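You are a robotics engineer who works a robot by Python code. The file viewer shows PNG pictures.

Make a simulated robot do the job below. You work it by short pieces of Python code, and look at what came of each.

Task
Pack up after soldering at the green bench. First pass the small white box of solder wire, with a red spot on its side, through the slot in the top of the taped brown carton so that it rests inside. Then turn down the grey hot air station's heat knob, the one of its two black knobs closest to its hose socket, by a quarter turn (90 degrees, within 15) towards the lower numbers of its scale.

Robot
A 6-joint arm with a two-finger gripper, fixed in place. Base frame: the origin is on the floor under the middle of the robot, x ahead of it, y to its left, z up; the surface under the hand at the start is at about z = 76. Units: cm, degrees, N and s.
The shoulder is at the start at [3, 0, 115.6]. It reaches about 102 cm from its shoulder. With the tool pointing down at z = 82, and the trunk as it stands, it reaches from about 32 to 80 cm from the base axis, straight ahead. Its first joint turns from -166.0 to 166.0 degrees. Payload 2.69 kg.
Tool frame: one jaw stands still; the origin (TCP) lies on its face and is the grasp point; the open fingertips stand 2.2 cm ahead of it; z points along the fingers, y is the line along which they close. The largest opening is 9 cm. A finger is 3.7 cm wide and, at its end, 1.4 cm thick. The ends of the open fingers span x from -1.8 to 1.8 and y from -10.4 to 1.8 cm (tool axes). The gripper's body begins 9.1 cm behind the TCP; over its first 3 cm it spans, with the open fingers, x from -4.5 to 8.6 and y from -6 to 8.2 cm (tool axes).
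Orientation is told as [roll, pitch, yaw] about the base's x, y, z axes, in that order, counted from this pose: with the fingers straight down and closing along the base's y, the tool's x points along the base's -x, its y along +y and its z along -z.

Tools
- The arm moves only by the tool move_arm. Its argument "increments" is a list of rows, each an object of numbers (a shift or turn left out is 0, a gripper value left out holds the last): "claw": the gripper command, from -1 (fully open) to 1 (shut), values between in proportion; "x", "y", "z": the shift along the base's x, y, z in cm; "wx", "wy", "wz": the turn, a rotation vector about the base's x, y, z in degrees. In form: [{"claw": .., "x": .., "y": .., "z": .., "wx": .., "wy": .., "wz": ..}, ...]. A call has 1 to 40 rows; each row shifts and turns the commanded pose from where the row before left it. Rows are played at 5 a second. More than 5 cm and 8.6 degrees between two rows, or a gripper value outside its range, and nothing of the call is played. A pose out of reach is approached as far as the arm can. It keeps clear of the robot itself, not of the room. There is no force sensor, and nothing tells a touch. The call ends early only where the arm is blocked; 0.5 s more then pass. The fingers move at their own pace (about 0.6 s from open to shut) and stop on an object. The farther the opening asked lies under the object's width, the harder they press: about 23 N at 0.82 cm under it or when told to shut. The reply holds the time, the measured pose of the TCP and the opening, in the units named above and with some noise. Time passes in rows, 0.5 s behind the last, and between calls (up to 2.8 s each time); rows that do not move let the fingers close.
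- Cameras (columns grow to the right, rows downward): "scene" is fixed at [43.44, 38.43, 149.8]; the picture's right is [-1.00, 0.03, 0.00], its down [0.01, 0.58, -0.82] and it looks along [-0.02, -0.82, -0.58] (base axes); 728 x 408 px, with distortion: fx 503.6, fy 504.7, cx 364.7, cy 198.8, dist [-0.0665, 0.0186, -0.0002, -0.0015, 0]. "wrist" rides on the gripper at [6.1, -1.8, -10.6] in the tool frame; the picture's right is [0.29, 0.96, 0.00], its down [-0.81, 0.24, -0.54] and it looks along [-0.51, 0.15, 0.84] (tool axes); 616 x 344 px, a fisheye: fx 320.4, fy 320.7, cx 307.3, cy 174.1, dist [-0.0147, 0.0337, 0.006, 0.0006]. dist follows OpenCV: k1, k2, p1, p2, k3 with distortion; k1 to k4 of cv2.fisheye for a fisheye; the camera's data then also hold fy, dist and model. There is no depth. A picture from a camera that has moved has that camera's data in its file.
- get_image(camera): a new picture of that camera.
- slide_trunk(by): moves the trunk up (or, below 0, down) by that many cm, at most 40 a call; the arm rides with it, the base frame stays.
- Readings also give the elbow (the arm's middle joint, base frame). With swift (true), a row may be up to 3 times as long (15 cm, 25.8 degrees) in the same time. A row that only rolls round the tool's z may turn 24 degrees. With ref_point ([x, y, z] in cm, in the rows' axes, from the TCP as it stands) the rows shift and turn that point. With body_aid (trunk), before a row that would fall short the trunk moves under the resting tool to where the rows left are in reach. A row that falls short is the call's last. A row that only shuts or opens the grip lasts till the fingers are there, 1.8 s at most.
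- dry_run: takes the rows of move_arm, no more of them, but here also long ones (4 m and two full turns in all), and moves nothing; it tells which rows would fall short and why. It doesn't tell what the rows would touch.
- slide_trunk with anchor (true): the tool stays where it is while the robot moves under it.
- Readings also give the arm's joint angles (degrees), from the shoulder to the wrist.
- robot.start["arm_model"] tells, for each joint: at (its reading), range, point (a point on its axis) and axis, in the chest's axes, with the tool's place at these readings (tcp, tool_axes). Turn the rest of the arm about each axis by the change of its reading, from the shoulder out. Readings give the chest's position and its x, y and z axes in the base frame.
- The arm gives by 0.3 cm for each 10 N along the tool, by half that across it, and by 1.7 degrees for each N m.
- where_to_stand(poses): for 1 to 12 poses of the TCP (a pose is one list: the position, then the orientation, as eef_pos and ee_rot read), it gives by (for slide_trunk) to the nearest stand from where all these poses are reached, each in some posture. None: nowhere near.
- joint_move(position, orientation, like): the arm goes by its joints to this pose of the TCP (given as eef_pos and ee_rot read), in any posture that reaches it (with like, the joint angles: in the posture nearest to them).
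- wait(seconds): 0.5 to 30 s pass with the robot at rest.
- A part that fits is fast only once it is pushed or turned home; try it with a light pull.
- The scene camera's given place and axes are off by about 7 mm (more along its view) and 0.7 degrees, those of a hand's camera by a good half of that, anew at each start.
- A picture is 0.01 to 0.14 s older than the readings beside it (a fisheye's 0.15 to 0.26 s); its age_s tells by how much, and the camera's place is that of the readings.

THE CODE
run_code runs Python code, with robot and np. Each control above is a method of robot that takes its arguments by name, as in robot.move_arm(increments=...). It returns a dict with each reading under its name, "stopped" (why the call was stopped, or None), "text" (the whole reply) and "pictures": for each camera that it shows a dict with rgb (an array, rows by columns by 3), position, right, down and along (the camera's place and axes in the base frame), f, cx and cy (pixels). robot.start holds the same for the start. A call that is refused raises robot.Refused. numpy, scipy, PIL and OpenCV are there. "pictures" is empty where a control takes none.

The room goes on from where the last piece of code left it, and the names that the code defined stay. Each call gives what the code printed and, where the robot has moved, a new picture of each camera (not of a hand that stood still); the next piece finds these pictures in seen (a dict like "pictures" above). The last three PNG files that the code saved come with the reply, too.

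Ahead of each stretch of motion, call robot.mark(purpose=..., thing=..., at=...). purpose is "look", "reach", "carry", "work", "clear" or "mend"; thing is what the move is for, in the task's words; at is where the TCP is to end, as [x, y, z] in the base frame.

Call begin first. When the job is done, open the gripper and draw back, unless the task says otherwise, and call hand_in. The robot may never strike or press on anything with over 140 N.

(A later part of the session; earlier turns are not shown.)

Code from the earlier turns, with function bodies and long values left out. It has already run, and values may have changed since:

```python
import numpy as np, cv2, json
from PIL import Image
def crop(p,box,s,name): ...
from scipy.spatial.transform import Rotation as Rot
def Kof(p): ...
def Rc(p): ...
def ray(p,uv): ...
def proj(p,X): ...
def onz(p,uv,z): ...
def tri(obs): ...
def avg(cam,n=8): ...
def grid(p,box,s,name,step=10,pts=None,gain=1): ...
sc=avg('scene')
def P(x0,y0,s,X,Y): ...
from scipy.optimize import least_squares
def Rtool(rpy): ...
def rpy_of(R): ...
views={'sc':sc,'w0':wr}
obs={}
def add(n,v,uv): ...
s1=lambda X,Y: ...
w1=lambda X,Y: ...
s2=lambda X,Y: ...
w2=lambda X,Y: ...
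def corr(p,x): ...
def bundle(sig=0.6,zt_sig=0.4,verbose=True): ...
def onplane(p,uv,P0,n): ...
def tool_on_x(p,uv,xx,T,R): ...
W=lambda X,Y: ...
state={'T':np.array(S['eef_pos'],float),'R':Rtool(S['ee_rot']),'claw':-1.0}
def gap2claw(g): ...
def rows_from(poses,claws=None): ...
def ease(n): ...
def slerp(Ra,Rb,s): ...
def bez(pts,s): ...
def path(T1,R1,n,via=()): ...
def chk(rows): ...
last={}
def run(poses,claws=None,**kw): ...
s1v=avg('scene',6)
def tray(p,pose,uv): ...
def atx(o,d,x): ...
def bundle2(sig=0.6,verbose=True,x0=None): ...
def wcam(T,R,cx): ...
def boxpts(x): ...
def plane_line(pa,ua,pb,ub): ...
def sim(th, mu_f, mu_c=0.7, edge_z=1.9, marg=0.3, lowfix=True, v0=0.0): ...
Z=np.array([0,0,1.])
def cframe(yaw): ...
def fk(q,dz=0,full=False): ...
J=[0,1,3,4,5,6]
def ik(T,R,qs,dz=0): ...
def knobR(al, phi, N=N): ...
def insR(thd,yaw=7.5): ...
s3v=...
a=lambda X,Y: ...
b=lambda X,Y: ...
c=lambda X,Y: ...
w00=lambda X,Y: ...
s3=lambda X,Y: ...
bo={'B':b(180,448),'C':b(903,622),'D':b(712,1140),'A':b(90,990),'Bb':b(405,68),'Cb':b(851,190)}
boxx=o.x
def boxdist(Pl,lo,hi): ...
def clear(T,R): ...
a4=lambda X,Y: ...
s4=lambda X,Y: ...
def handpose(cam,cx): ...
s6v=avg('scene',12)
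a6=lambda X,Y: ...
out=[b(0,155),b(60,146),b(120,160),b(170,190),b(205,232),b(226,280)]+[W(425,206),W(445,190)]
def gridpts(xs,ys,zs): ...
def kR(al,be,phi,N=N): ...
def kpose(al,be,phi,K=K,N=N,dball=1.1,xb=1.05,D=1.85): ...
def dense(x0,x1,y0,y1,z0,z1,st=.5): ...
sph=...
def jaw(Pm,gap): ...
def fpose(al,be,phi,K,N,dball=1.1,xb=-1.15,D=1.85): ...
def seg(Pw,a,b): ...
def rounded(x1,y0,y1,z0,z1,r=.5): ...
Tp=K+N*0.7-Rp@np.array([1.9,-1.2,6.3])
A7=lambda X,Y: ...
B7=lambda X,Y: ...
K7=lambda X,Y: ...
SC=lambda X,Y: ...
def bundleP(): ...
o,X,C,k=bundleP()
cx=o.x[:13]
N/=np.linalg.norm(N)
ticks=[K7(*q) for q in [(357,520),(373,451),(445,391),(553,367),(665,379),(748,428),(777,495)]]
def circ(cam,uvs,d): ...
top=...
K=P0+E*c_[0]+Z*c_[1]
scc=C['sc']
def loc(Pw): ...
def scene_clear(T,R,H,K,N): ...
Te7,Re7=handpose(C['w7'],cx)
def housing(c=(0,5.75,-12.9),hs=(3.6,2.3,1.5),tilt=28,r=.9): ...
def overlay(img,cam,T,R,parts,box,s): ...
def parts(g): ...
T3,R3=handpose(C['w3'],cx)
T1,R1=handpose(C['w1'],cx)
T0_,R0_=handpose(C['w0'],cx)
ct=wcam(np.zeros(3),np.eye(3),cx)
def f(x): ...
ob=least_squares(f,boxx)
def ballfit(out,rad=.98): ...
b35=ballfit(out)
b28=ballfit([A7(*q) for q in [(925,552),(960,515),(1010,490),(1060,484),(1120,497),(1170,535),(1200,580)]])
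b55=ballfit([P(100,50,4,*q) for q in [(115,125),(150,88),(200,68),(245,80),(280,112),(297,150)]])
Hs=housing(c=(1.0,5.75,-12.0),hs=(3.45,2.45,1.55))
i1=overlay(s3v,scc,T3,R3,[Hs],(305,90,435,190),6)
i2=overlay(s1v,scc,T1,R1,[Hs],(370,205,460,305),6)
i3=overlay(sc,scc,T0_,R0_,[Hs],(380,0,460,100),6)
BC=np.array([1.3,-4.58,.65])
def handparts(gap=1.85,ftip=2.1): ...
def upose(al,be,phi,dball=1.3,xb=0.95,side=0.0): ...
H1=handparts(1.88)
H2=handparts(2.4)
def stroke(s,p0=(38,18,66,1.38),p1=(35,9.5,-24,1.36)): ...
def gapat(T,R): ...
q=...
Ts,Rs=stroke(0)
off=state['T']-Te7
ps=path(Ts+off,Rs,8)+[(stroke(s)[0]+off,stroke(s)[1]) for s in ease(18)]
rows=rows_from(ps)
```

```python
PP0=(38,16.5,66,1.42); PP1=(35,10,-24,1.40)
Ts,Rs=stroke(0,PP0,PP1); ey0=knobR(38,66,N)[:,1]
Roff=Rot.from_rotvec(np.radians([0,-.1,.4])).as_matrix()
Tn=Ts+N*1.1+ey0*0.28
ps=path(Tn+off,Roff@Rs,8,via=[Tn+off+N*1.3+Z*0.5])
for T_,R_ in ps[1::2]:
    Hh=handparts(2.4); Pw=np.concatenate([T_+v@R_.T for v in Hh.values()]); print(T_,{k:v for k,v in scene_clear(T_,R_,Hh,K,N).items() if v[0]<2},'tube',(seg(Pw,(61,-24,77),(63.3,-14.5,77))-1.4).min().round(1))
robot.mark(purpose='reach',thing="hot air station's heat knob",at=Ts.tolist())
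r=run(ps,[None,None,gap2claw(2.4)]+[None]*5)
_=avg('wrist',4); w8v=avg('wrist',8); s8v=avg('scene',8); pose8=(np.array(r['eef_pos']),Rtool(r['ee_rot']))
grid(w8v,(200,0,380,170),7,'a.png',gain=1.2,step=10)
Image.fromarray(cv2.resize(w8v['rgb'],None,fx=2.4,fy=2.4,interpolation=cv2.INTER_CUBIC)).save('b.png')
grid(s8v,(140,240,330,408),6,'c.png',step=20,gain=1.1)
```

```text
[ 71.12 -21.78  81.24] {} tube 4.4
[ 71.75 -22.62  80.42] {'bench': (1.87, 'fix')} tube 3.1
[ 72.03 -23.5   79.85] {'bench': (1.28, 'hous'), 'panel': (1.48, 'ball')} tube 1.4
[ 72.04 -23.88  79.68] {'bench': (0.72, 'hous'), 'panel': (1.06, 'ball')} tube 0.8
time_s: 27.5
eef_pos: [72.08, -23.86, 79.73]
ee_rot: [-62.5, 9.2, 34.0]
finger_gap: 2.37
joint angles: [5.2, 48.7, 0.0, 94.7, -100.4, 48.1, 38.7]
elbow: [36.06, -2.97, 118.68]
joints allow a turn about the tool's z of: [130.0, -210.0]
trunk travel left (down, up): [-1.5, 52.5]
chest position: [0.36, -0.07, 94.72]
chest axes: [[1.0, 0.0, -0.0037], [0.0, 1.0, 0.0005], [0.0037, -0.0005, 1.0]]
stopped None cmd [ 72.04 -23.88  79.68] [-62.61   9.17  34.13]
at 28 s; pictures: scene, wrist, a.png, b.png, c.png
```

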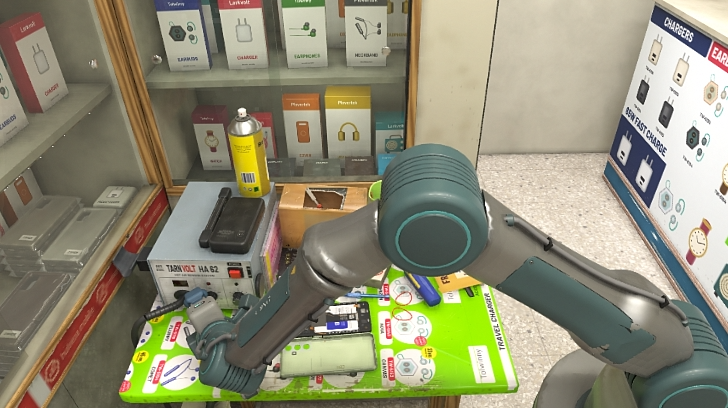

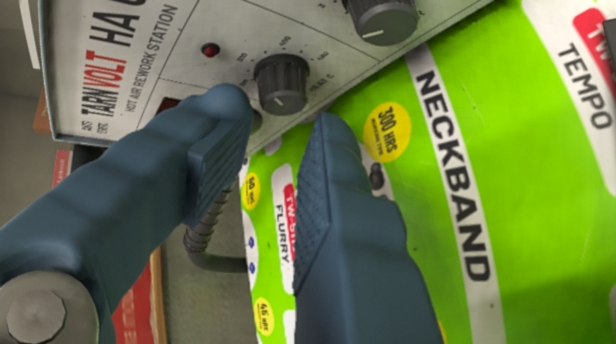

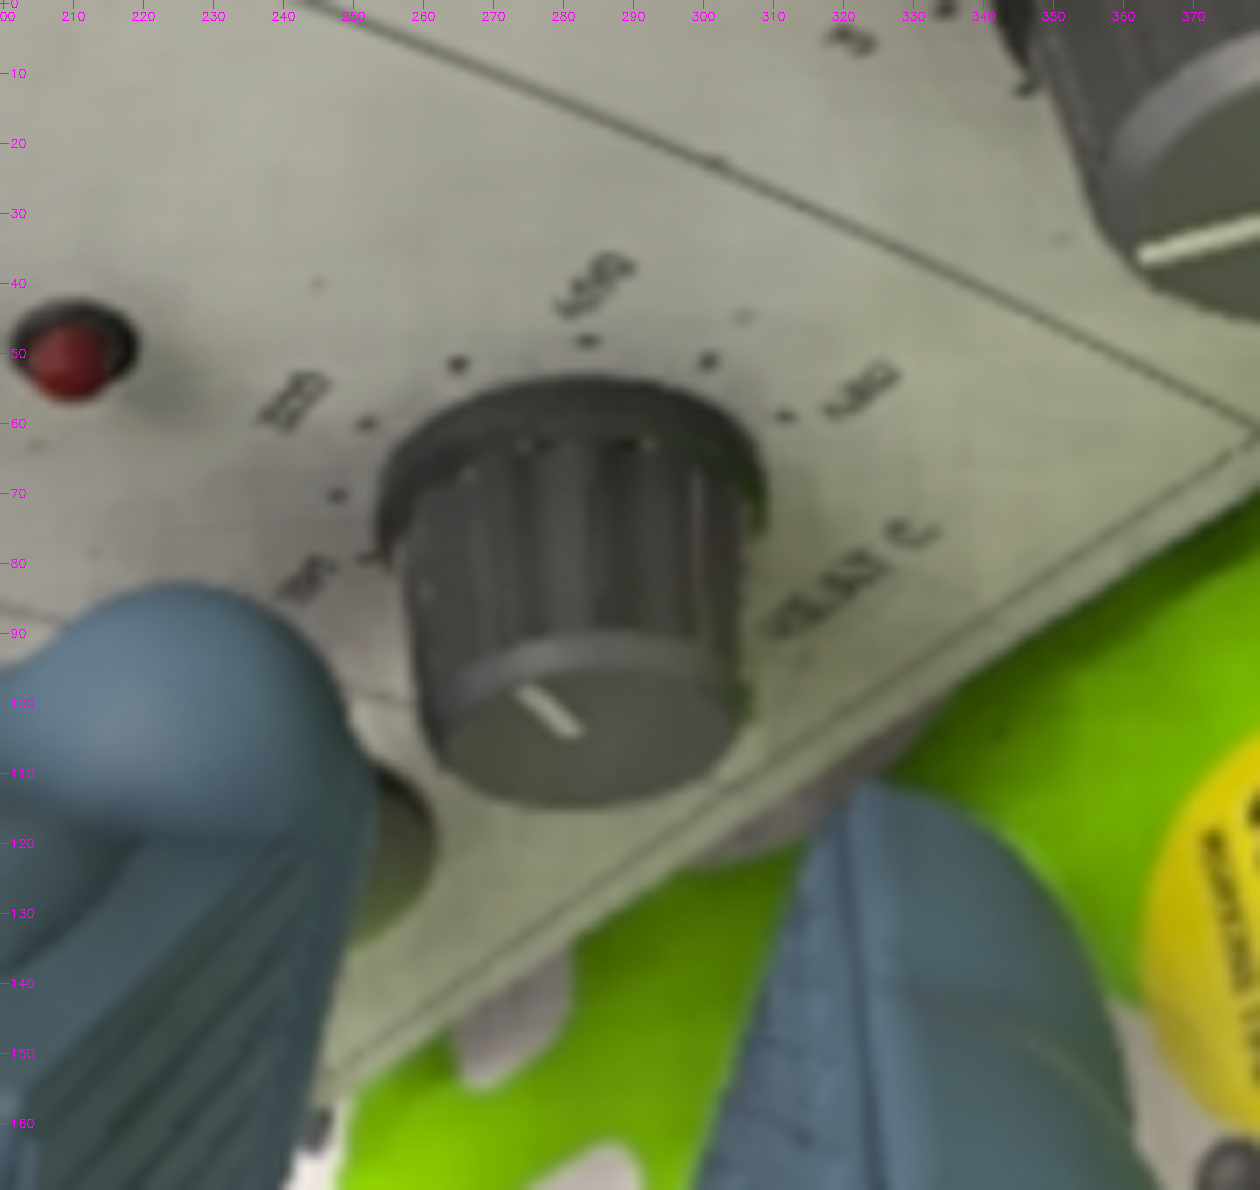

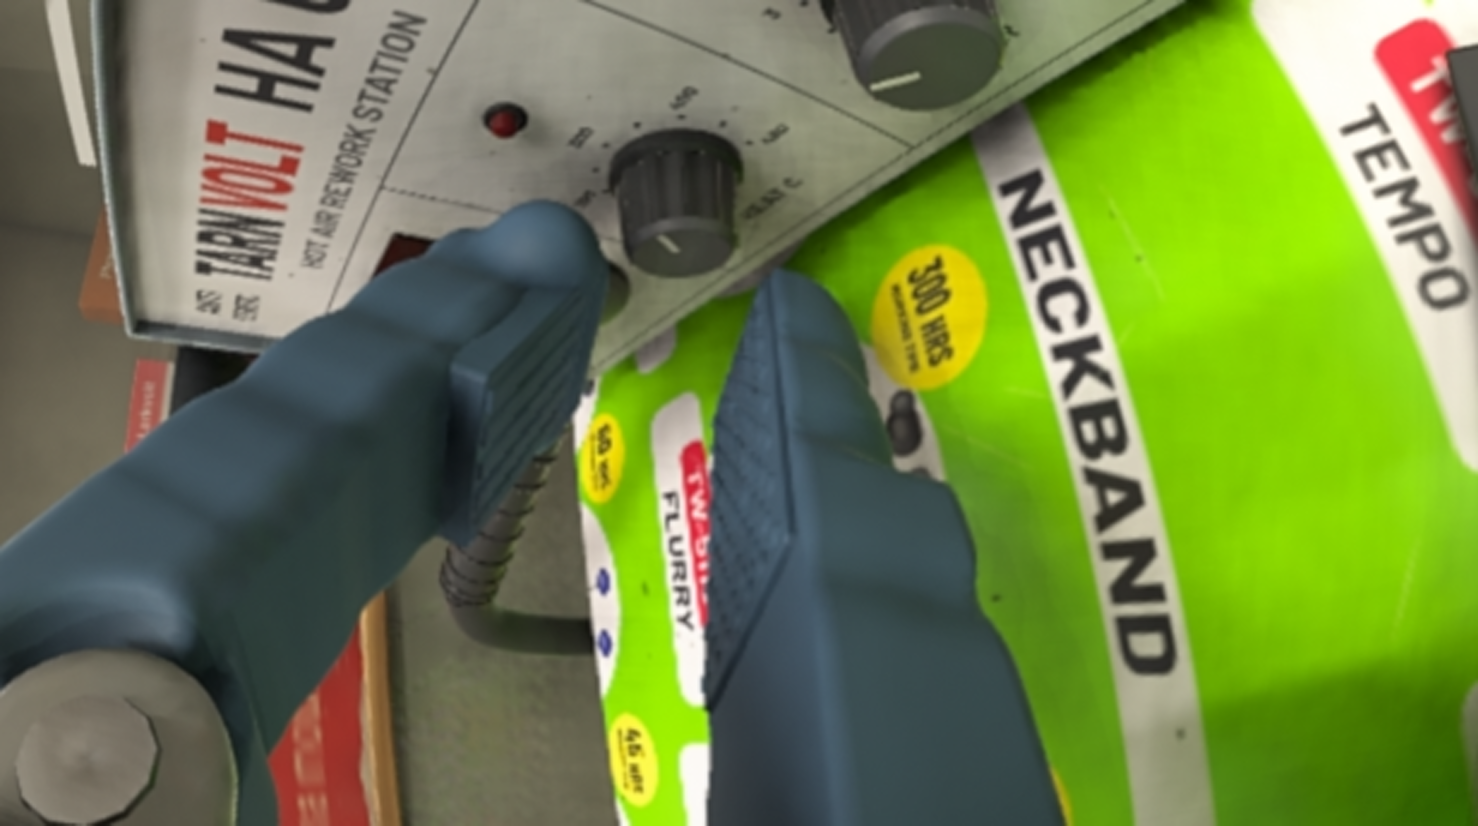

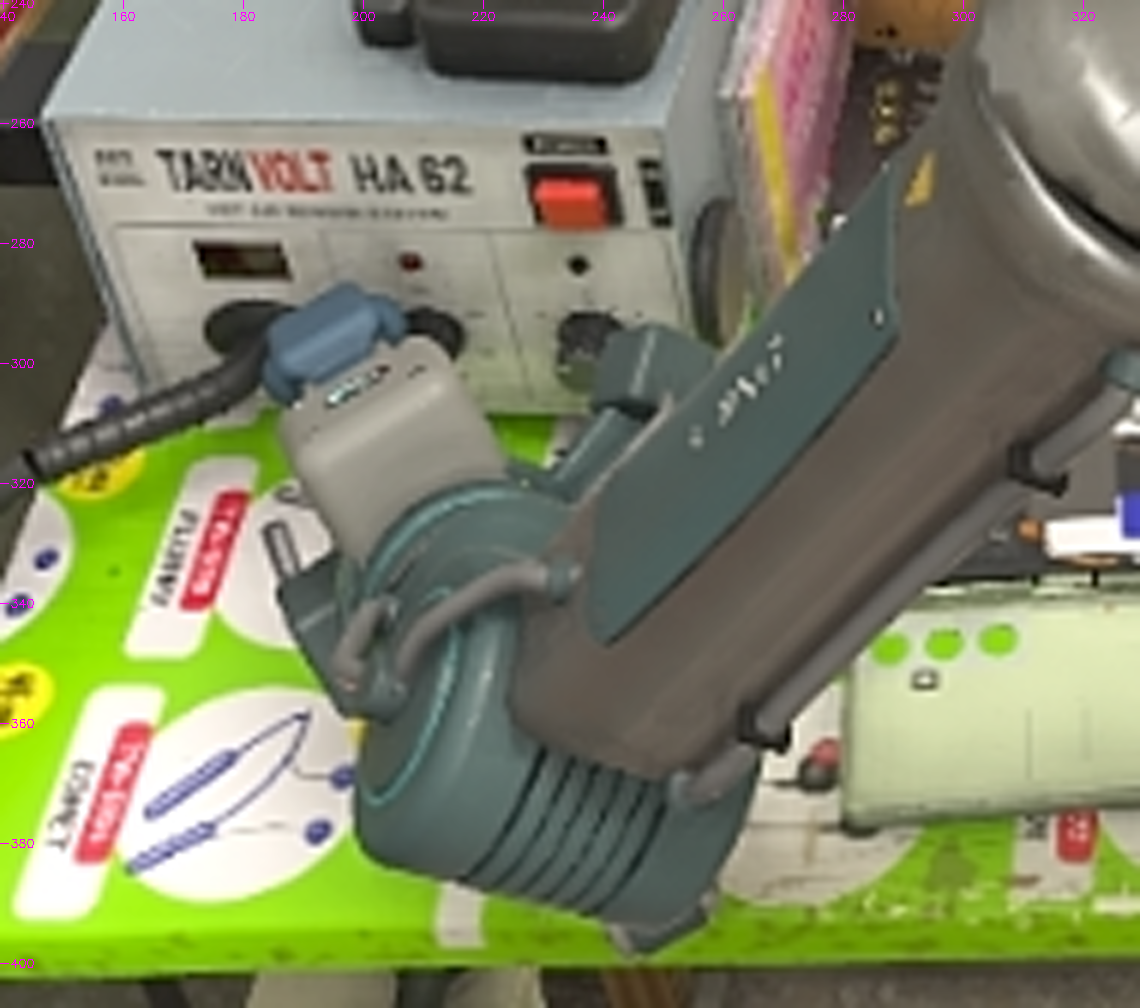

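```python
views['w8']=w8v
K8=lambda X,Y:P(200,0,7,X,Y)
t8=[K8(*q) for q in [(366,558),(337,496),(366,424),(458,364),(588,341),(709,360),(786,416)]]
for i,(u7,u8) in enumerate(zip(ticks,t8)):
    if i>0: add(f'p_t{i}','w7',u7); add(f'p_t{i}','w8',u8)
for n_,u8 in [('p_300',K8(294,400)),('p_400',K8(595,286)),('p_480',K8(862,390)),('p_led',K8(75,345)),('p_j3',W(911,147)),('p_j1',W(382,187)),('p_j2',K8(722,792)),('p_n2',K8(850,40)),('p_anti',W(208,301)),('p_stat',W(246,306)),('q_cor',W(131,333)),('t_N',W(1022,189)),('k_mark',K8(550,711)),('k_mark2',W(895,82)),('p_d2',W(392,234))]:
    add(n_,'w8',u8)
add('p_s1','w7',K7(493,257)); add('p_s1','w8',K8(318,285)); add('p_s2','w7',K7(800,398)); add('p_s2','w8',K8(742,316)); add('p_s3','w7',K7(862,266)); add('p_s3','w8',K8(716,162))
add('t_sp','w7',W(1102,701)); add('t_sp','w8',W(1181,734)); add('t_sp2','w7',W(527,524)); add('t_sp2','w8',W(645,589)); add('t_sp2','sc',P(140,240,6,113,571))
def bundleP():
    names=[n for n in obs if len(obs[n])>1]; wv=[v for v in views if views[v]['model']=='fisheye']
    X0=np.array([X[n] if n in X else tri([(views[v],uv) for v,uv in obs[n].items()])[0] for n in names]); k=15+6*len(wv)
    def cams(x):
        cs={}
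        for v,p in views.items():
            y=x[:13].copy()
            if v in wv: j=15+6*wv.index(v); y[6:12]+=x[j:j+6]
            cs[v]=corr(p,y)
        return cs
    ip=[i for i,n in enumerate(names) if n.startswith('p_')]; it=[i for i,n in enumerate(names) if n.startswith('t_')]
    idx={v:[i for i,n in enumerate(names) if v in obs[n]] for v in views}; uv={v:np.array([obs[names[i]][v] for i in idx[v]]) for v in views}
    def res(x):
        cs=cams(x); X=x[k:].reshape(-1,3); r=[]
        for v in views: r.append(((proj(cs[v],X[idx[v]]).reshape(-1,2)-uv[v])/(.4 if v=='sc' else .6)).ravel())
        r.append(x[:6]/np.array([.4,.4,.7,.45,.45,.45])); r.append(x[6:12]/np.array([.25,.25,.35,.28,.28,.28]))
        r.append(x[15:k]/np.tile([.12,.12,.12,.15,.15,.15],len(wv)))
        r.append([(x[12]-76)/.4]); r.append((X[it,2]-x[12])/.05); r.append((X[ip,1]-x[13]+x[14]*(X[ip,0]-72))/.02)
        return np.concatenate(r)
    o=least_squares(res,np.r_[cx,-28.06,.05,np.zeros(k-15),X0.ravel()],loss='soft_l1',f_scale=1.5,max_nfev=30)
    return o,dict(zip(names,o.x[k:].reshape(-1,3))),cams(o.x),k
cx_old=cx.copy(); K_old=K.copy()
o,X,C,k=bundleP(); cx=o.x[:13]; print(o.x[:15].round(3),o.cost); print(o.x[15:k].reshape(-1,6)[-2:])
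print({n:np.round(proj(C['w8'],X[n])-obs[n]['w8'],1).tolist() for n in X if 'w8' in obs[n]})
N=np.array([o.x[14],1,0]); N/=np.linalg.norm(N); P0=np.array([72,o.x[13],80]); E=np.cross(N,Z); ZT=cx[12]
c_,r_,L=circ(C['w8'],t8,0); c7=circ(C['w7'],ticks,0); print(c_,r_,c7[:2]); c_=(c_+c7[0])/2; K=P0+E*c_[0]+Z*c_[1]; print('K',K,'mark',loc(X['k_mark']))
top8=[K8(*q) for q in [(440,748),(470,702),(530,674),(600,666),(680,676),(735,712),(715,768),(650,800),(570,808),(490,795)]]
for d in (1.6,1.7,1.8): print(d,circ(C['w8'],top8,d)[:2],circ(C['w7'],top,d)[:2])
Te8,Re8=handpose(C['w8'],cx_old); print('hand',Te8,rpy_of(Re8),'cmd',state['T'],rpy_of(state['R']))
print('knob end in tool',Re8.T@(K+N*1.55-Te8),scene_clear(Te8,Re8,handparts(2.37),K,N))
```

```text
[ -0.19  -0.06   0.19   0.44   0.5   -0.36  -0.02  -0.18   0.33   0.11  -0.38   0.19  76.01 -28.06   0.04] 187.8382875276487
[[ 0.1  -0.04 -0.07 -0.03  0.05  0.07]
 [-0.12  0.05  0.04 -0.01 -0.2   0.01]]
{'p_d2': [0.6, -0.8], 'p_j1': [0.2, -0.2], 'p_j2': [0.0, -0.5], 'p_j3': [-0.1, -0.2], 'p_anti': [0.3, 0.3], 'p_stat': [0.0, 0.5], 'p_300': [0.0, 0.1], 'p_400': [-0.1, 0.1], 'p_480': [-0.3, 0.0], 'p_n2': [0.0, 0.2], 'p_led': [0.4, 0.0], 'k_mark': [-0.2, -0.3], 'k_mark2': [-0.1, -0.1], 'q_cor': [0.0, 0.1], 't_N': [-0.1, 0.6], 'p_t1': [-0.0, -0.1], 'p_t2': [0.0, -0.2], 'p_t3': [-0.0, 0.1], 'p_t4': [-0.2, 0.0], 'p_t5': [-0.2, 0.0], 'p_t6': [-0.2, -0.1], 'p_s1': [0.0, 0.1], 'p_s2': [-0.1, -0.1], 'p_s3': [-0.0, 0.1], 't_sp': [1.0, 1.0], 't_sp2': [-0.2, -1.1]}
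[-0.33  0.51] 1.372845267273131 (array([-0.33,  0.53]), np.float64(1.364423791059932))
K [ 71.67 -28.04  80.52] mark [[-0.25  1.79  0.44]]
1.6 (array([-0.12,  0.37]), np.float64(0.8311012708144163)) (array([-0.23,  0.42]), np.float64(0.840636360164423))
1.7 (array([-0.27,  0.47]), np.float64(0.8179198007039995)) (array([-0.31,  0.53]), np.float64(0.8316408599153214))
1.8 (array([-0.41,  0.58]), np.float64(0.8047383305935841)) (array([-0.38,  0.65]), np.float64(0.822645359666218))
hand [ 72.07 -23.82  79.69] [-62.23   9.33  34.09] cmd [ 72.04 -23.88  79.68] [-62.61   9.17  34.13]
knob end in tool [ 1.89 -1.41  1.54] {'bench': (0.9, 'hous'), 'panel': (1.12, 'ball'), 'hood': (4.85, 'mov'), 'switch': (4.46, 'mov'), 'knob2': (3.39, 'fix'), 'hose': (2.23, 'ball'), 'flange': (2.45, 'ball')}
at 28 s; pictures: none, as the robot has not moved
```

```python
bad=[(n,v,np.round(proj(C[v],X[n])-uv,1)) for n in X for v,uv in obs[n].items() if np.abs(proj(C[v],X[n])-uv).max()>2]; print(bad,o.nfev)
for n,v,_ in bad: obs[n].pop(v)
o,X,C,k=bundleP(); cx=o.x[:13]; print(o.x[:15].round(3),o.cost); print(o.x[15:k].reshape(-1,6)[-2:])
N=np.array([o.x[14],1,0]); N/=np.linalg.norm(N); P0=np.array([72,o.x[13],80]); E=np.cross(N,Z); ZT=cx[12]
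c_=(circ(C['w8'],t8,0)[0]+circ(C['w7'],ticks,0)[0])/2; K=P0+E*c_[0]+Z*c_[1]; print('K',K,N,'mark',loc(X['k_mark']))
Te8,Re8=handpose(C['w8'],cx_old); Te7,Re7=handpose(C['w7'],cx_old); print('hand',Te8,rpy_of(Re8),'cmd',state['T'],rpy_of(state['R']),'w7',Te7,Tp)
print('knob end in tool',Re8.T@(K+N*1.55-Te8))
pm=loc([onplane(C['w8'],K8(*q),K+N*1.74,N) for q in [(524,689),(577,734)]]); print('pointer',np.degrees(np.arctan2(-(pm[0]-pm[1])[0],(pm[0]-pm[1])[2])))
```

```text
[('t_sp', 'w7', array([-26.4, -29.9]))] 28
[ -0.19  -0.02   0.27   0.44   0.51  -0.37   0.01  -0.2    0.38   0.13  -0.34   0.19  76.01 -28.05   0.05] 44.94701570993868
[[ 0.1  -0.03 -0.1   0.01  0.    0.05]
 [-0.08  0.02  0.11 -0.04 -0.08  0.06]]
K [ 71.64 -28.04  80.48] [0.05 1.   0.  ] mark [[-0.24  1.76  0.43]]
hand [ 72.12 -23.9   79.6 ] [-62.39   9.26  34.11] cmd [ 72.04 -23.88  79.68] [-62.61   9.17  34.13] w7 [ 70.73 -21.42  81.61] [ 70.76 -21.44  81.65]
knob end in tool [ 1.91 -1.41  1.42]
pointer 28.233888489388296
at 28 s; pictures: none, as the robot has not moved
```

```python
Ts,Rs=stroke(0,PP0,PP1); ey0=knobR(38,66,N)[:,1]
off=state['T']-Te8; Roff=state['R']@Re8.T
ps=path(Ts+off,Roff@Rs,5,via=[Ts+off+ey0*0.28+N*0.1])
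ps+=[ps[-1],ps[-1]]
robot.mark(purpose='reach',thing="hot air station's heat knob",at=Ts.tolist())
r=run(ps,[None]*6+[gap2claw(1.1)])
_=avg('wrist',6); w9v=avg('wrist',8); pose9=(np.array(r['eef_pos']),Rtool(r['ee_rot']))
grid(w9v,(200,0,380,170),7,'a.png',gain=1.3,step=10)
```

```text
time_s: 29.4
eef_pos: [71.97, -24.57, 79.94]
ee_rot: [-62.5, 9.0, 33.9]
finger_gap: 1.92
joint angles: [6.0, 48.6, 0.0, 94.7, -101.1, 47.7, 38.9]
elbow: [35.34, -3.54, 118.84]
joints allow a turn about the tool's z of: [130.0, -210.0]
trunk travel left (down, up): [-1.5, 52.5]
chest position: [0.37, -0.05, 94.71]
chest axes: [[1.0, 0.0001, -0.0038], [0.0, 1.0, 0.0002], [0.0038, -0.0002, 1.0]]
stopped None cmd [ 71.96 -24.93  79.98] [-62.78   9.16  34.11]
at 29 s; pictures: scene, wrist, a.png
```

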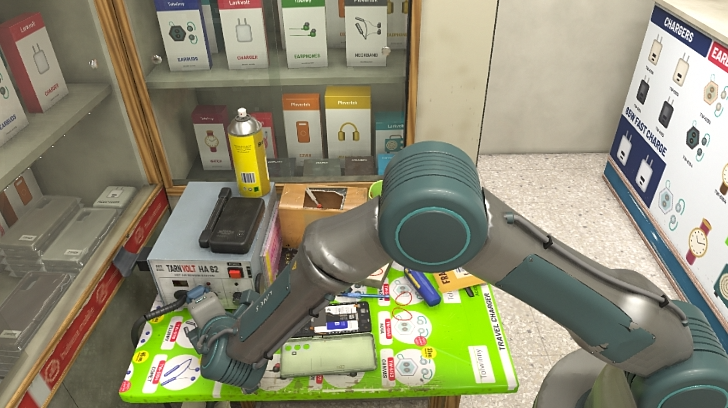

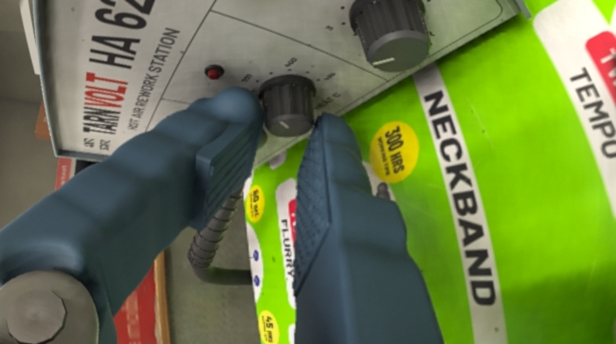

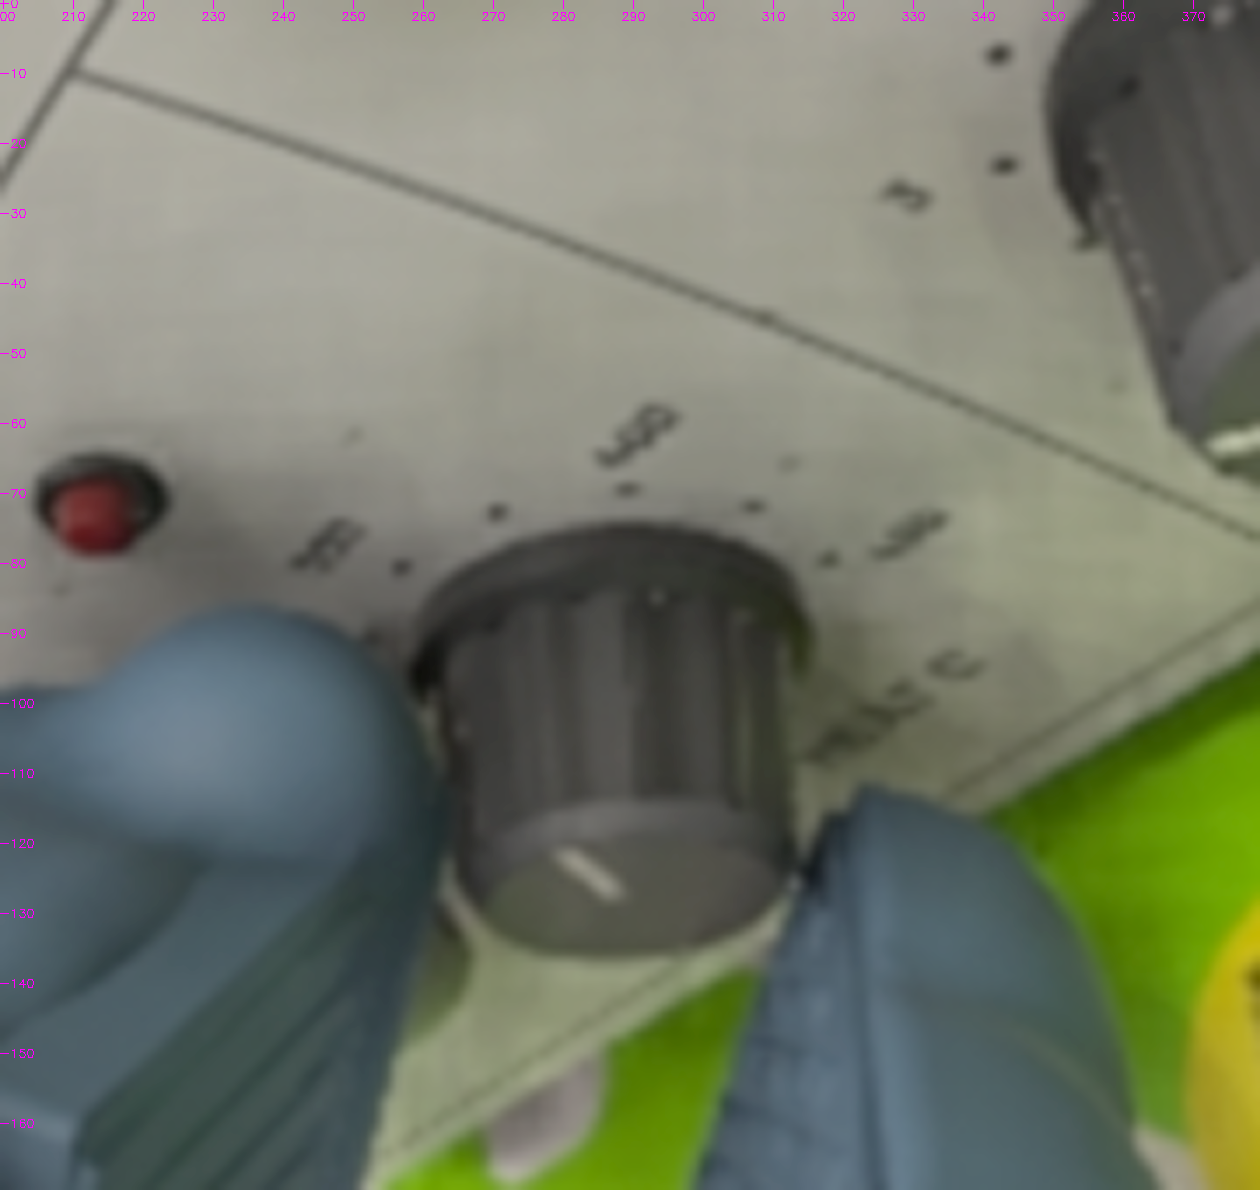

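```python
K9=lambda X,Y:P(200,0,7,X,Y)
def pnp(cam,pts):
    def f(x): return np.concatenate([proj(corr(cam,np.r_[np.zeros(6),x]),X[n])-u for n,u in pts.items()]+[(x[3:]-cx[9:12])/.5])
    o=least_squares(f,cx[6:12],loss='soft_l1'); print('resid',np.abs(o.fun).max().round(2)); return corr(cam,np.r_[np.zeros(6),o.x])
p9={'p_t2':K9(401,568),'p_t3':K9(497,513),'p_t4':K9(627,489),'p_t5':K9(754,507),'p_t6':K9(828,559),'p_s1':K9(352,435),'p_s2':K9(789,463),'p_s3':K9(767,318),'p_n2':K9(905,196),'p_400':K9(637,436),'p_300':K9(328,545),'p_480':K9(908,535),'p_led':K9(102,498)}
c9=pnp(w9v,p9)
Te9,Re9=handpose(c9,cx_old); print('hand',Te9,rpy_of(Re9),'target',Ts,rpy_of(Rs),'diff (E,N,Z)',loc(Te9)-loc(Ts))
H9=handparts(1.92); print(scene_clear(Te9,Re9,H9,K,N))
print('ball centre',loc(Te9+jaw(np.array([BC,BC*[0,1,1]]),1.92)@Re9.T),'fix gap',loc(Te9+H9['fix']@Re9.T)[:,1].min(),'mov gap',loc(Te9+H9['mov']@Re9.T)[:,1].min())
print('rim in tool',Re9.T@(K+N*1.55+ey0*.905-Te9))
pm=loc([onplane(c9,K9(*q),K+N*1.74,N) for q in [(563,851),(619,896)]]); print('pointer',np.degrees(np.arctan2(-(pm[0]-pm[1])[0],(pm[0]-pm[1])[2])))
s9v=avg('scene',8)
# has the station moved in the scene picture?
g=lambda p,b_:cv2.cvtColor(p['rgb'][b_[1]:b_[3],b_[0]:b_[2]],cv2.COLOR_RGB2GRAY).astype(np.float32)
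for nm,b_ in (('station',(150,235,225,280)),('cabinet',(160,10,300,80))):
    wm=np.eye(2,3,dtype=np.float32); cv2.findTransformECC(g(s6v,b_),g(s9v,b_),wm,cv2.MOTION_TRANSLATION); print(nm,wm[:,2])
grid(w9v,(40,0,560,344),3,'a.png',gain=1.3,step=20,pts=proj(c9,[X[n] for n in X if n.startswith(('p_','t_N','t_45','t_sp2','q_'))]))
```

```text
resid 0.43
hand [ 72.06 -24.81  79.81] [-62.59   9.14  33.9 ] target [ 72.05 -24.95  79.9 ] [-62.56   9.25  34.08] diff (E,N,Z) [[ 0.    0.14 -0.09]]
{'bench': (0.91, 'hous'), 'panel': (0.36, 'ball'), 'hood': (4.19, 'mov'), 'switch': (3.87, 'mov'), 'knob2': (2.81, 'fix'), 'hose': (1.93, 'ball'), 'flange': (1.76, 'ball')}
ball centre [[0.55 1.33 1.83]
 [1.58 2.1  1.63]] fix gap 0.6875476054224408 mov gap 0.9078314794894049
rim in tool [ 1.48 -0.1   1.05]
pointer 29.636882602456538
station [ 0.03 -0.15]
cabinet [0.01 0.01]
at 29 s; pictures: a.png
```

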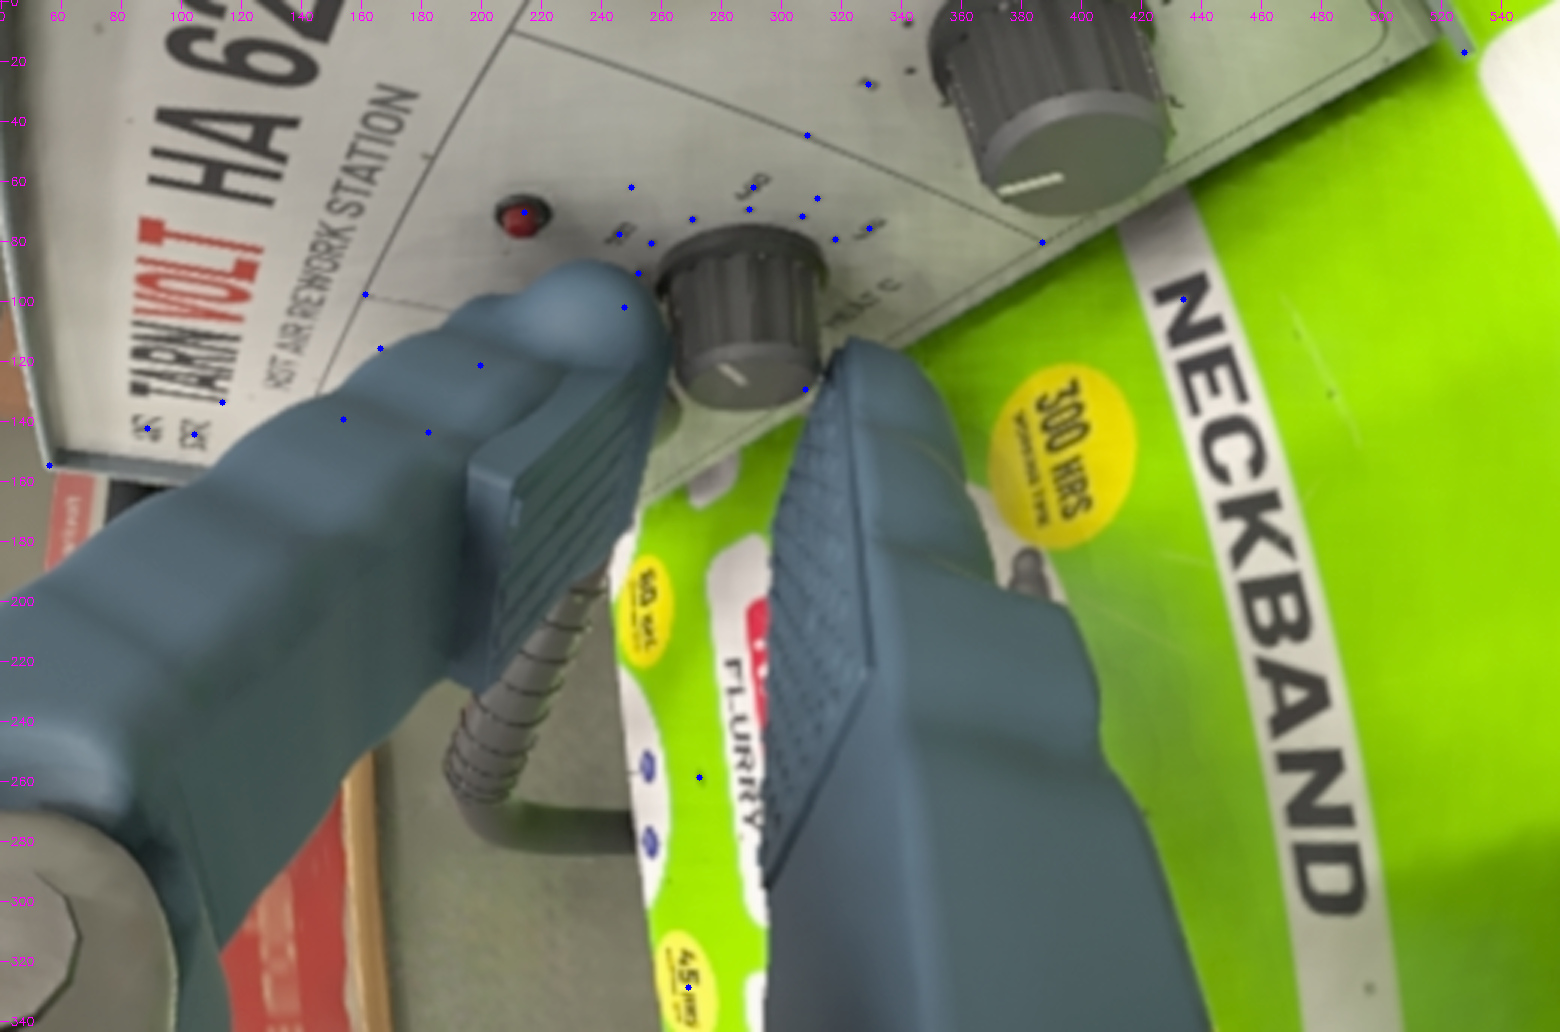

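```python
offT=0.5*off+0.5*(Tp-Te7)
ps=[]
for s in ease(19):
    T_,R_=stroke(s,PP0,PP1); ps.append((T_+off*(1-s)+offT*s,Roff@R_))
rows=rows_from(ps); print(chk(rows)); d=robot.dry_run(increments=rows); print(d['text'])
if 'every row' in d['text']:
    robot.mark(purpose='work',thing="hot air station's heat knob",at=ps[-1][0].tolist())
    r=run(ps)
    _=avg('wrist',6); w10v=avg('wrist',8); s10v=avg('scene',8); pose10=(np.array(r['eef_pos']),Rtool(r['ee_rot']))
    grid(w10v,(200,0,380,170),7,'a.png',gain=1.3,step=10)
    grid(s10v,(110,230,300,390),6,'b.png',step=20,gain=1.1)
```

```text
(np.float64(0.10884268699916894), np.float64(7.5119736601027))
every row is in reach
time_s: 33.6
eef_pos: [71.03, -24.65, 80.23]
ee_rot: [40.6, 52.2, 110.1]
finger_gap: 1.86
joint angles: [4.4, 78.3, 0.0, 29.0, -56.1, 100.7, -90.3]
elbow: [43.17, -2.96, 99.32]
joints allow a turn about the tool's z of: [260.0, -80.0]
trunk travel left (down, up): [-1.5, 52.5]
chest position: [0.5, 0.01, 94.71]
chest axes: [[1.0, 0.0001, -0.0043], [-0.0001, 1.0, -0.0005], [0.0043, 0.0005, 1.0]]
stopped None cmd [ 70.91 -25.23  80.34] [ 40.44  52.27 110.43]
at 34 s; pictures: scene, wrist, a.png, b.png
```

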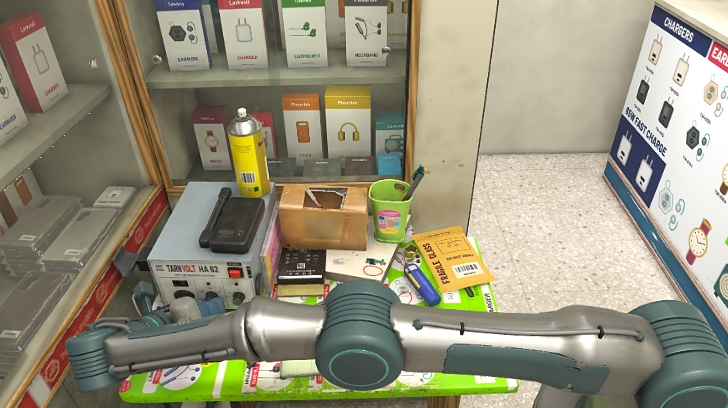

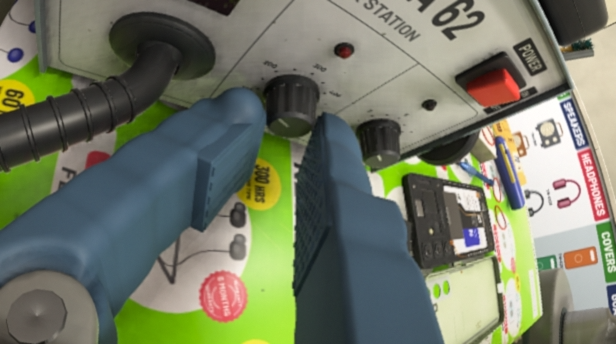

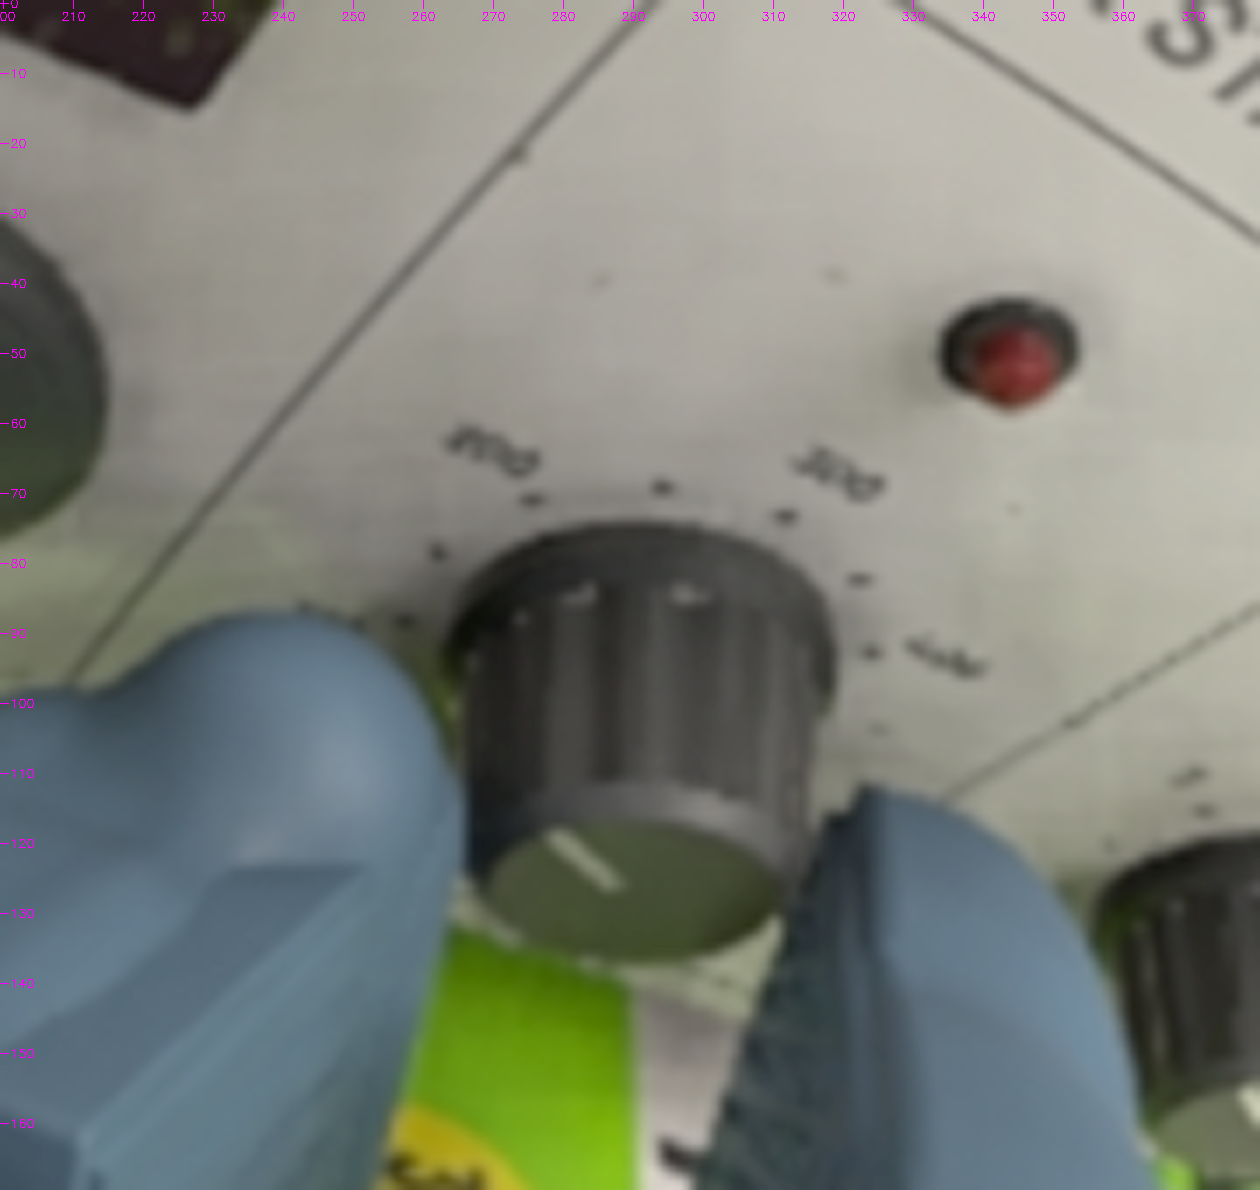

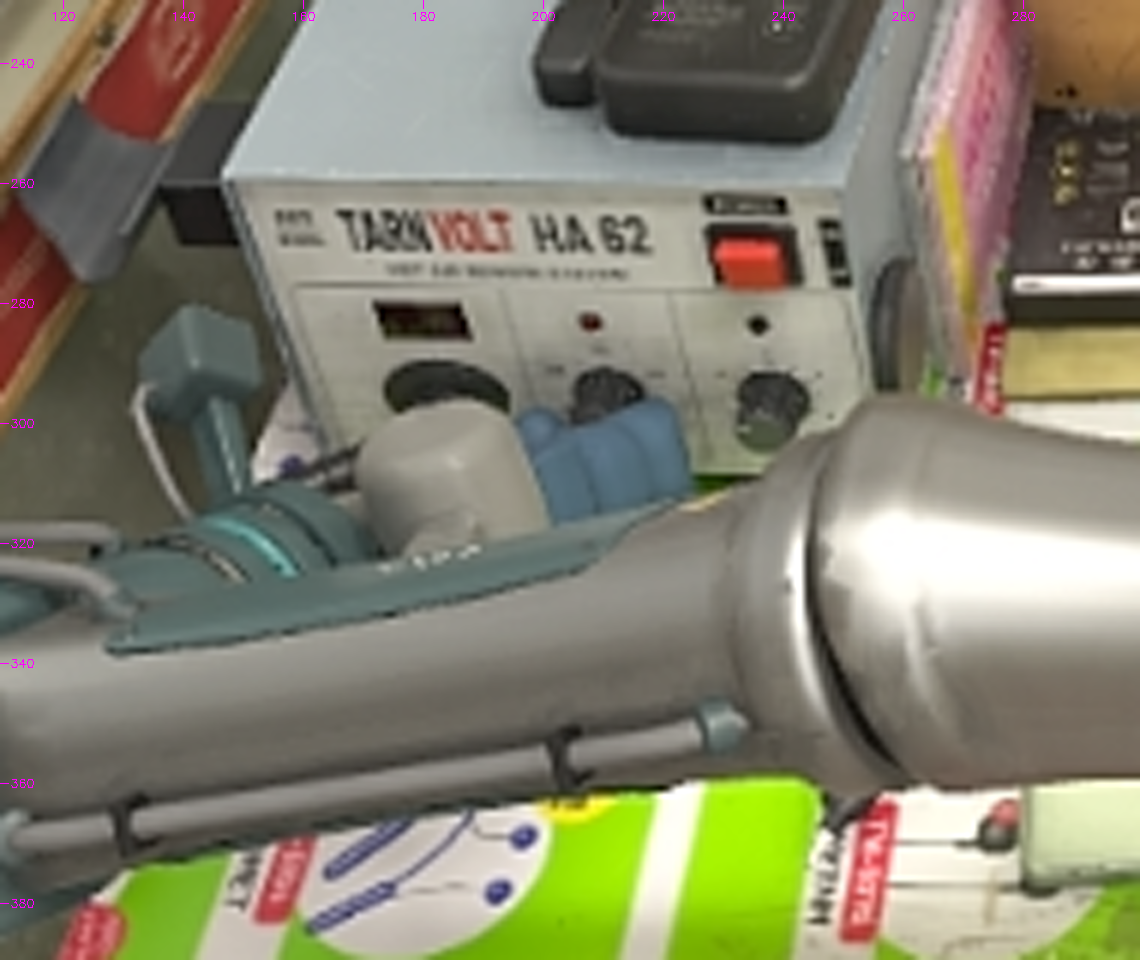

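```python
p10={'p_t1':K9(663,488),'p_t2':K9(786,516),'p_t3':K9(860,580),'p_t4':K9(871,652),'p_200':K9(493,451),'p_300':K9(838,474),'p_400':K9(945,658),'p_led':K9(1009,345),'p_s1':K9(1013,509),'p_d3':K9(194,112),'p_s3':K9(1074,720),'p_n2':K9(1190,776)}
c10=pnp(w10v,p10)
Te10,Re10=handpose(c10,cx_old); Tt,Rt=stroke(1,PP0,PP1); print('hand',Te10,rpy_of(Re10),'target',Tt,rpy_of(Rt),'diff',loc(Te10)-loc(Tt),'cmd-true',loc(state['T'])-loc(Te10))
for d_ in (1.7,1.76):
    pm=loc([onplane(c10,K9(*q),K+N*d_,N) for q in [(556,833),(619,886)]]); print('pointer',np.degrees(np.arctan2(-(pm[0]-pm[1])[0],(pm[0]-pm[1])[2])),pm)
print('200 tick',loc(onplane(c10,K9(533,499),K,N)))
for g_ in (1.86,2.4,3.0): print(g_,scene_clear(Te10,Re10,handparts(g_),K,N))
for nm,b_ in (('station',(150,235,225,280)),):
    wm=np.eye(2,3,dtype=np.float32); cv2.findTransformECC(g(s6v,b_),g(s10v,b_),wm,cv2.MOTION_TRANSLATION); print(nm,wm[:,2])
```

```text
resid 1.45
hand [ 71.   -24.76  80.28] [ 40.4   52.35 109.89] target [ 70.94 -25.23  80.27] [ 40.67  52.08 110.56] diff [[0.03 0.47 0.01]] cmd-true [[-0.06 -0.48  0.06]]
pointer -65.3391618480714 [[ 0.67  1.7   0.23]
 [ 0.08  1.7  -0.03]]
pointer -65.33916184807201 [[0.72 1.76 0.32]
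 [0.14 1.76 0.05]]
200 tick [[1.19 0.   0.69]]
1.86 {'bench': (0.97, 'ball'), 'panel': (0.61, 'fix'), 'hood': (5.75, 'cam'), 'switch': (4.14, 'fix'), 'knob2': (1.65, 'fix'), 'hose': (0.92, 'mov'), 'flange': (1.03, 'ball')}
2.4 {'bench': (0.68, 'ball'), 'panel': (0.49, 'ball'), 'hood': (5.75, 'cam'), 'switch': (4.14, 'fix'), 'knob2': (1.65, 'fix'), 'hose': (0.56, 'mov'), 'flange': (0.6, 'ball')}
3.0 {'bench': (0.38, 'ball'), 'panel': (0.31, 'ball'), 'hood': (5.75, 'cam'), 'switch': (4.14, 'fix'), 'knob2': (1.65, 'fix'), 'hose': (0.16, 'mov'), 'flange': (0.17, 'ball')}
station [ 0.09 -0.11]
at 34 s; pictures: none, as the robot has not moved
```

```python
ey1=knobR(35,-24,N)[:,1]; Rn=state['R'].copy(); Ta=state['T']+N*0.45
Tb=Ta+ey1*0.22+N*0.25; Tz=Tb+N*8+Z*7-E*2.5
ss=ease(9)
ps=[(Ta,Rn),(Ta,Rn),(Tb,Rn)]+[(bez([Tb,Tb+N*3+ey1*.1+Z*.3,Tz],s),Rn) for s in ss]
gaps=[None,2.5,None,None,None,None,None,4,6.5,9,9,9]
cl=[None if g_ is None else gap2claw(g_) for g_ in gaps]
gg=1.86
for (T_,R_),g_ in zip(ps,gaps):
    gg=g_ or gg; Tq=T_-(state['T']+N*.47-Te10); Hh=handparts(gg); c2=scene_clear(Tq,Re10,Hh,K,N); L=loc(np.concatenate([Tq+Hh[k]@Re10.T for k in ('fix','ball')]))
    print(gg,T_,{k:v[0] for k,v in c2.items() if v[0]<2},'knob',np.hypot(np.maximum(np.hypot(L[:,0],L[:,2])-.9,0),np.maximum(L[:,1]-1.6,0)).min().round(2))
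rows=rows_from(ps,cl); d=robot.dry_run(increments=rows); print(chk(rows),d['text'])
if 'every row' in d['text']:
    robot.mark(purpose='clear',thing="hot air station's heat knob",at=Tz.tolist())
    r=run(ps,cl)
    _=avg('wrist',6); w11v=avg('wrist',8); s11v=avg('scene',10)
    Image.fromarray(cv2.resize(w11v['rgb'],None,fx=2.4,fy=2.4,interpolation=cv2.INTER_CUBIC)).save('a.png')
    grid(s11v,(130,95,500,340),4,'b.png',step=20)
```

```text
1.86 [ 70.93 -24.78  80.34] {'bench': 0.97, 'panel': 0.59, 'knob2': 1.64, 'hose': 0.91, 'flange': 1.02} knob 0.05
2.5 [ 70.93 -24.78  80.34] {'bench': 0.63, 'panel': 0.44, 'knob2': 1.64, 'hose': 0.48, 'flange': 0.51} knob 0.07
2.5 [ 70.74 -24.53  80.42] {'bench': 0.72, 'panel': 0.69, 'knob2': 1.56, 'hose': 0.78, 'flange': 0.8} knob 0.31
2.5 [ 70.74 -24.34  80.45] {'bench': 0.75, 'panel': 0.87, 'knob2': 1.64, 'hose': 0.89, 'flange': 0.93} knob 0.39
2.5 [ 70.72 -23.79  80.59] {'bench': 0.89, 'panel': 1.42, 'knob2': 1.9, 'hose': 1.2, 'flange': 1.41} knob 0.6
2.5 [ 70.62 -22.89  80.99] {'bench': 1.29, 'hose': 1.78} knob 1.07
2.5 [ 70.4  -21.69  81.78] {} knob 2.07
4 [ 70.03 -20.28  83.  ] {} knob 3.45
6.5 [ 69.56 -18.84  84.49] {} knob 5.76
9 [ 69.09 -17.58  85.95] {} knob 8.45
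9 [ 68.74 -16.72  87.03] {} knob 9.39
9 [ 68.61 -16.42  87.42] {} knob 9.67
(np.float64(2.123290290988638), np.float64(6.855567350661881e-15)) every row is in reach
time_s: 37.4
eef_pos: [68.58, -16.36, 87.56]
ee_rot: [40.4, 52.4, 110.3]
finger_gap: 8.97
joint angles: [-1.8, 64.4, 0.0, 46.7, -53.0, 103.0, -83.6]
elbow: [41.54, 1.4, 108.75]
joints allow a turn about the tool's z of: [250.0, -80.0]
trunk travel left (down, up): [-1.5, 52.5]
chest position: [0.39, -0.03, 94.56]
chest axes: [[1.0, 0.0, -0.0043], [0.0, 1.0, 0.0001], [0.0043, -0.0001, 1.0]]
stopped None cmd [ 68.61 -16.42  87.42] [ 40.44  52.27 110.43]
at 37 s; pictures: scene, wrist, a.png, b.png
```

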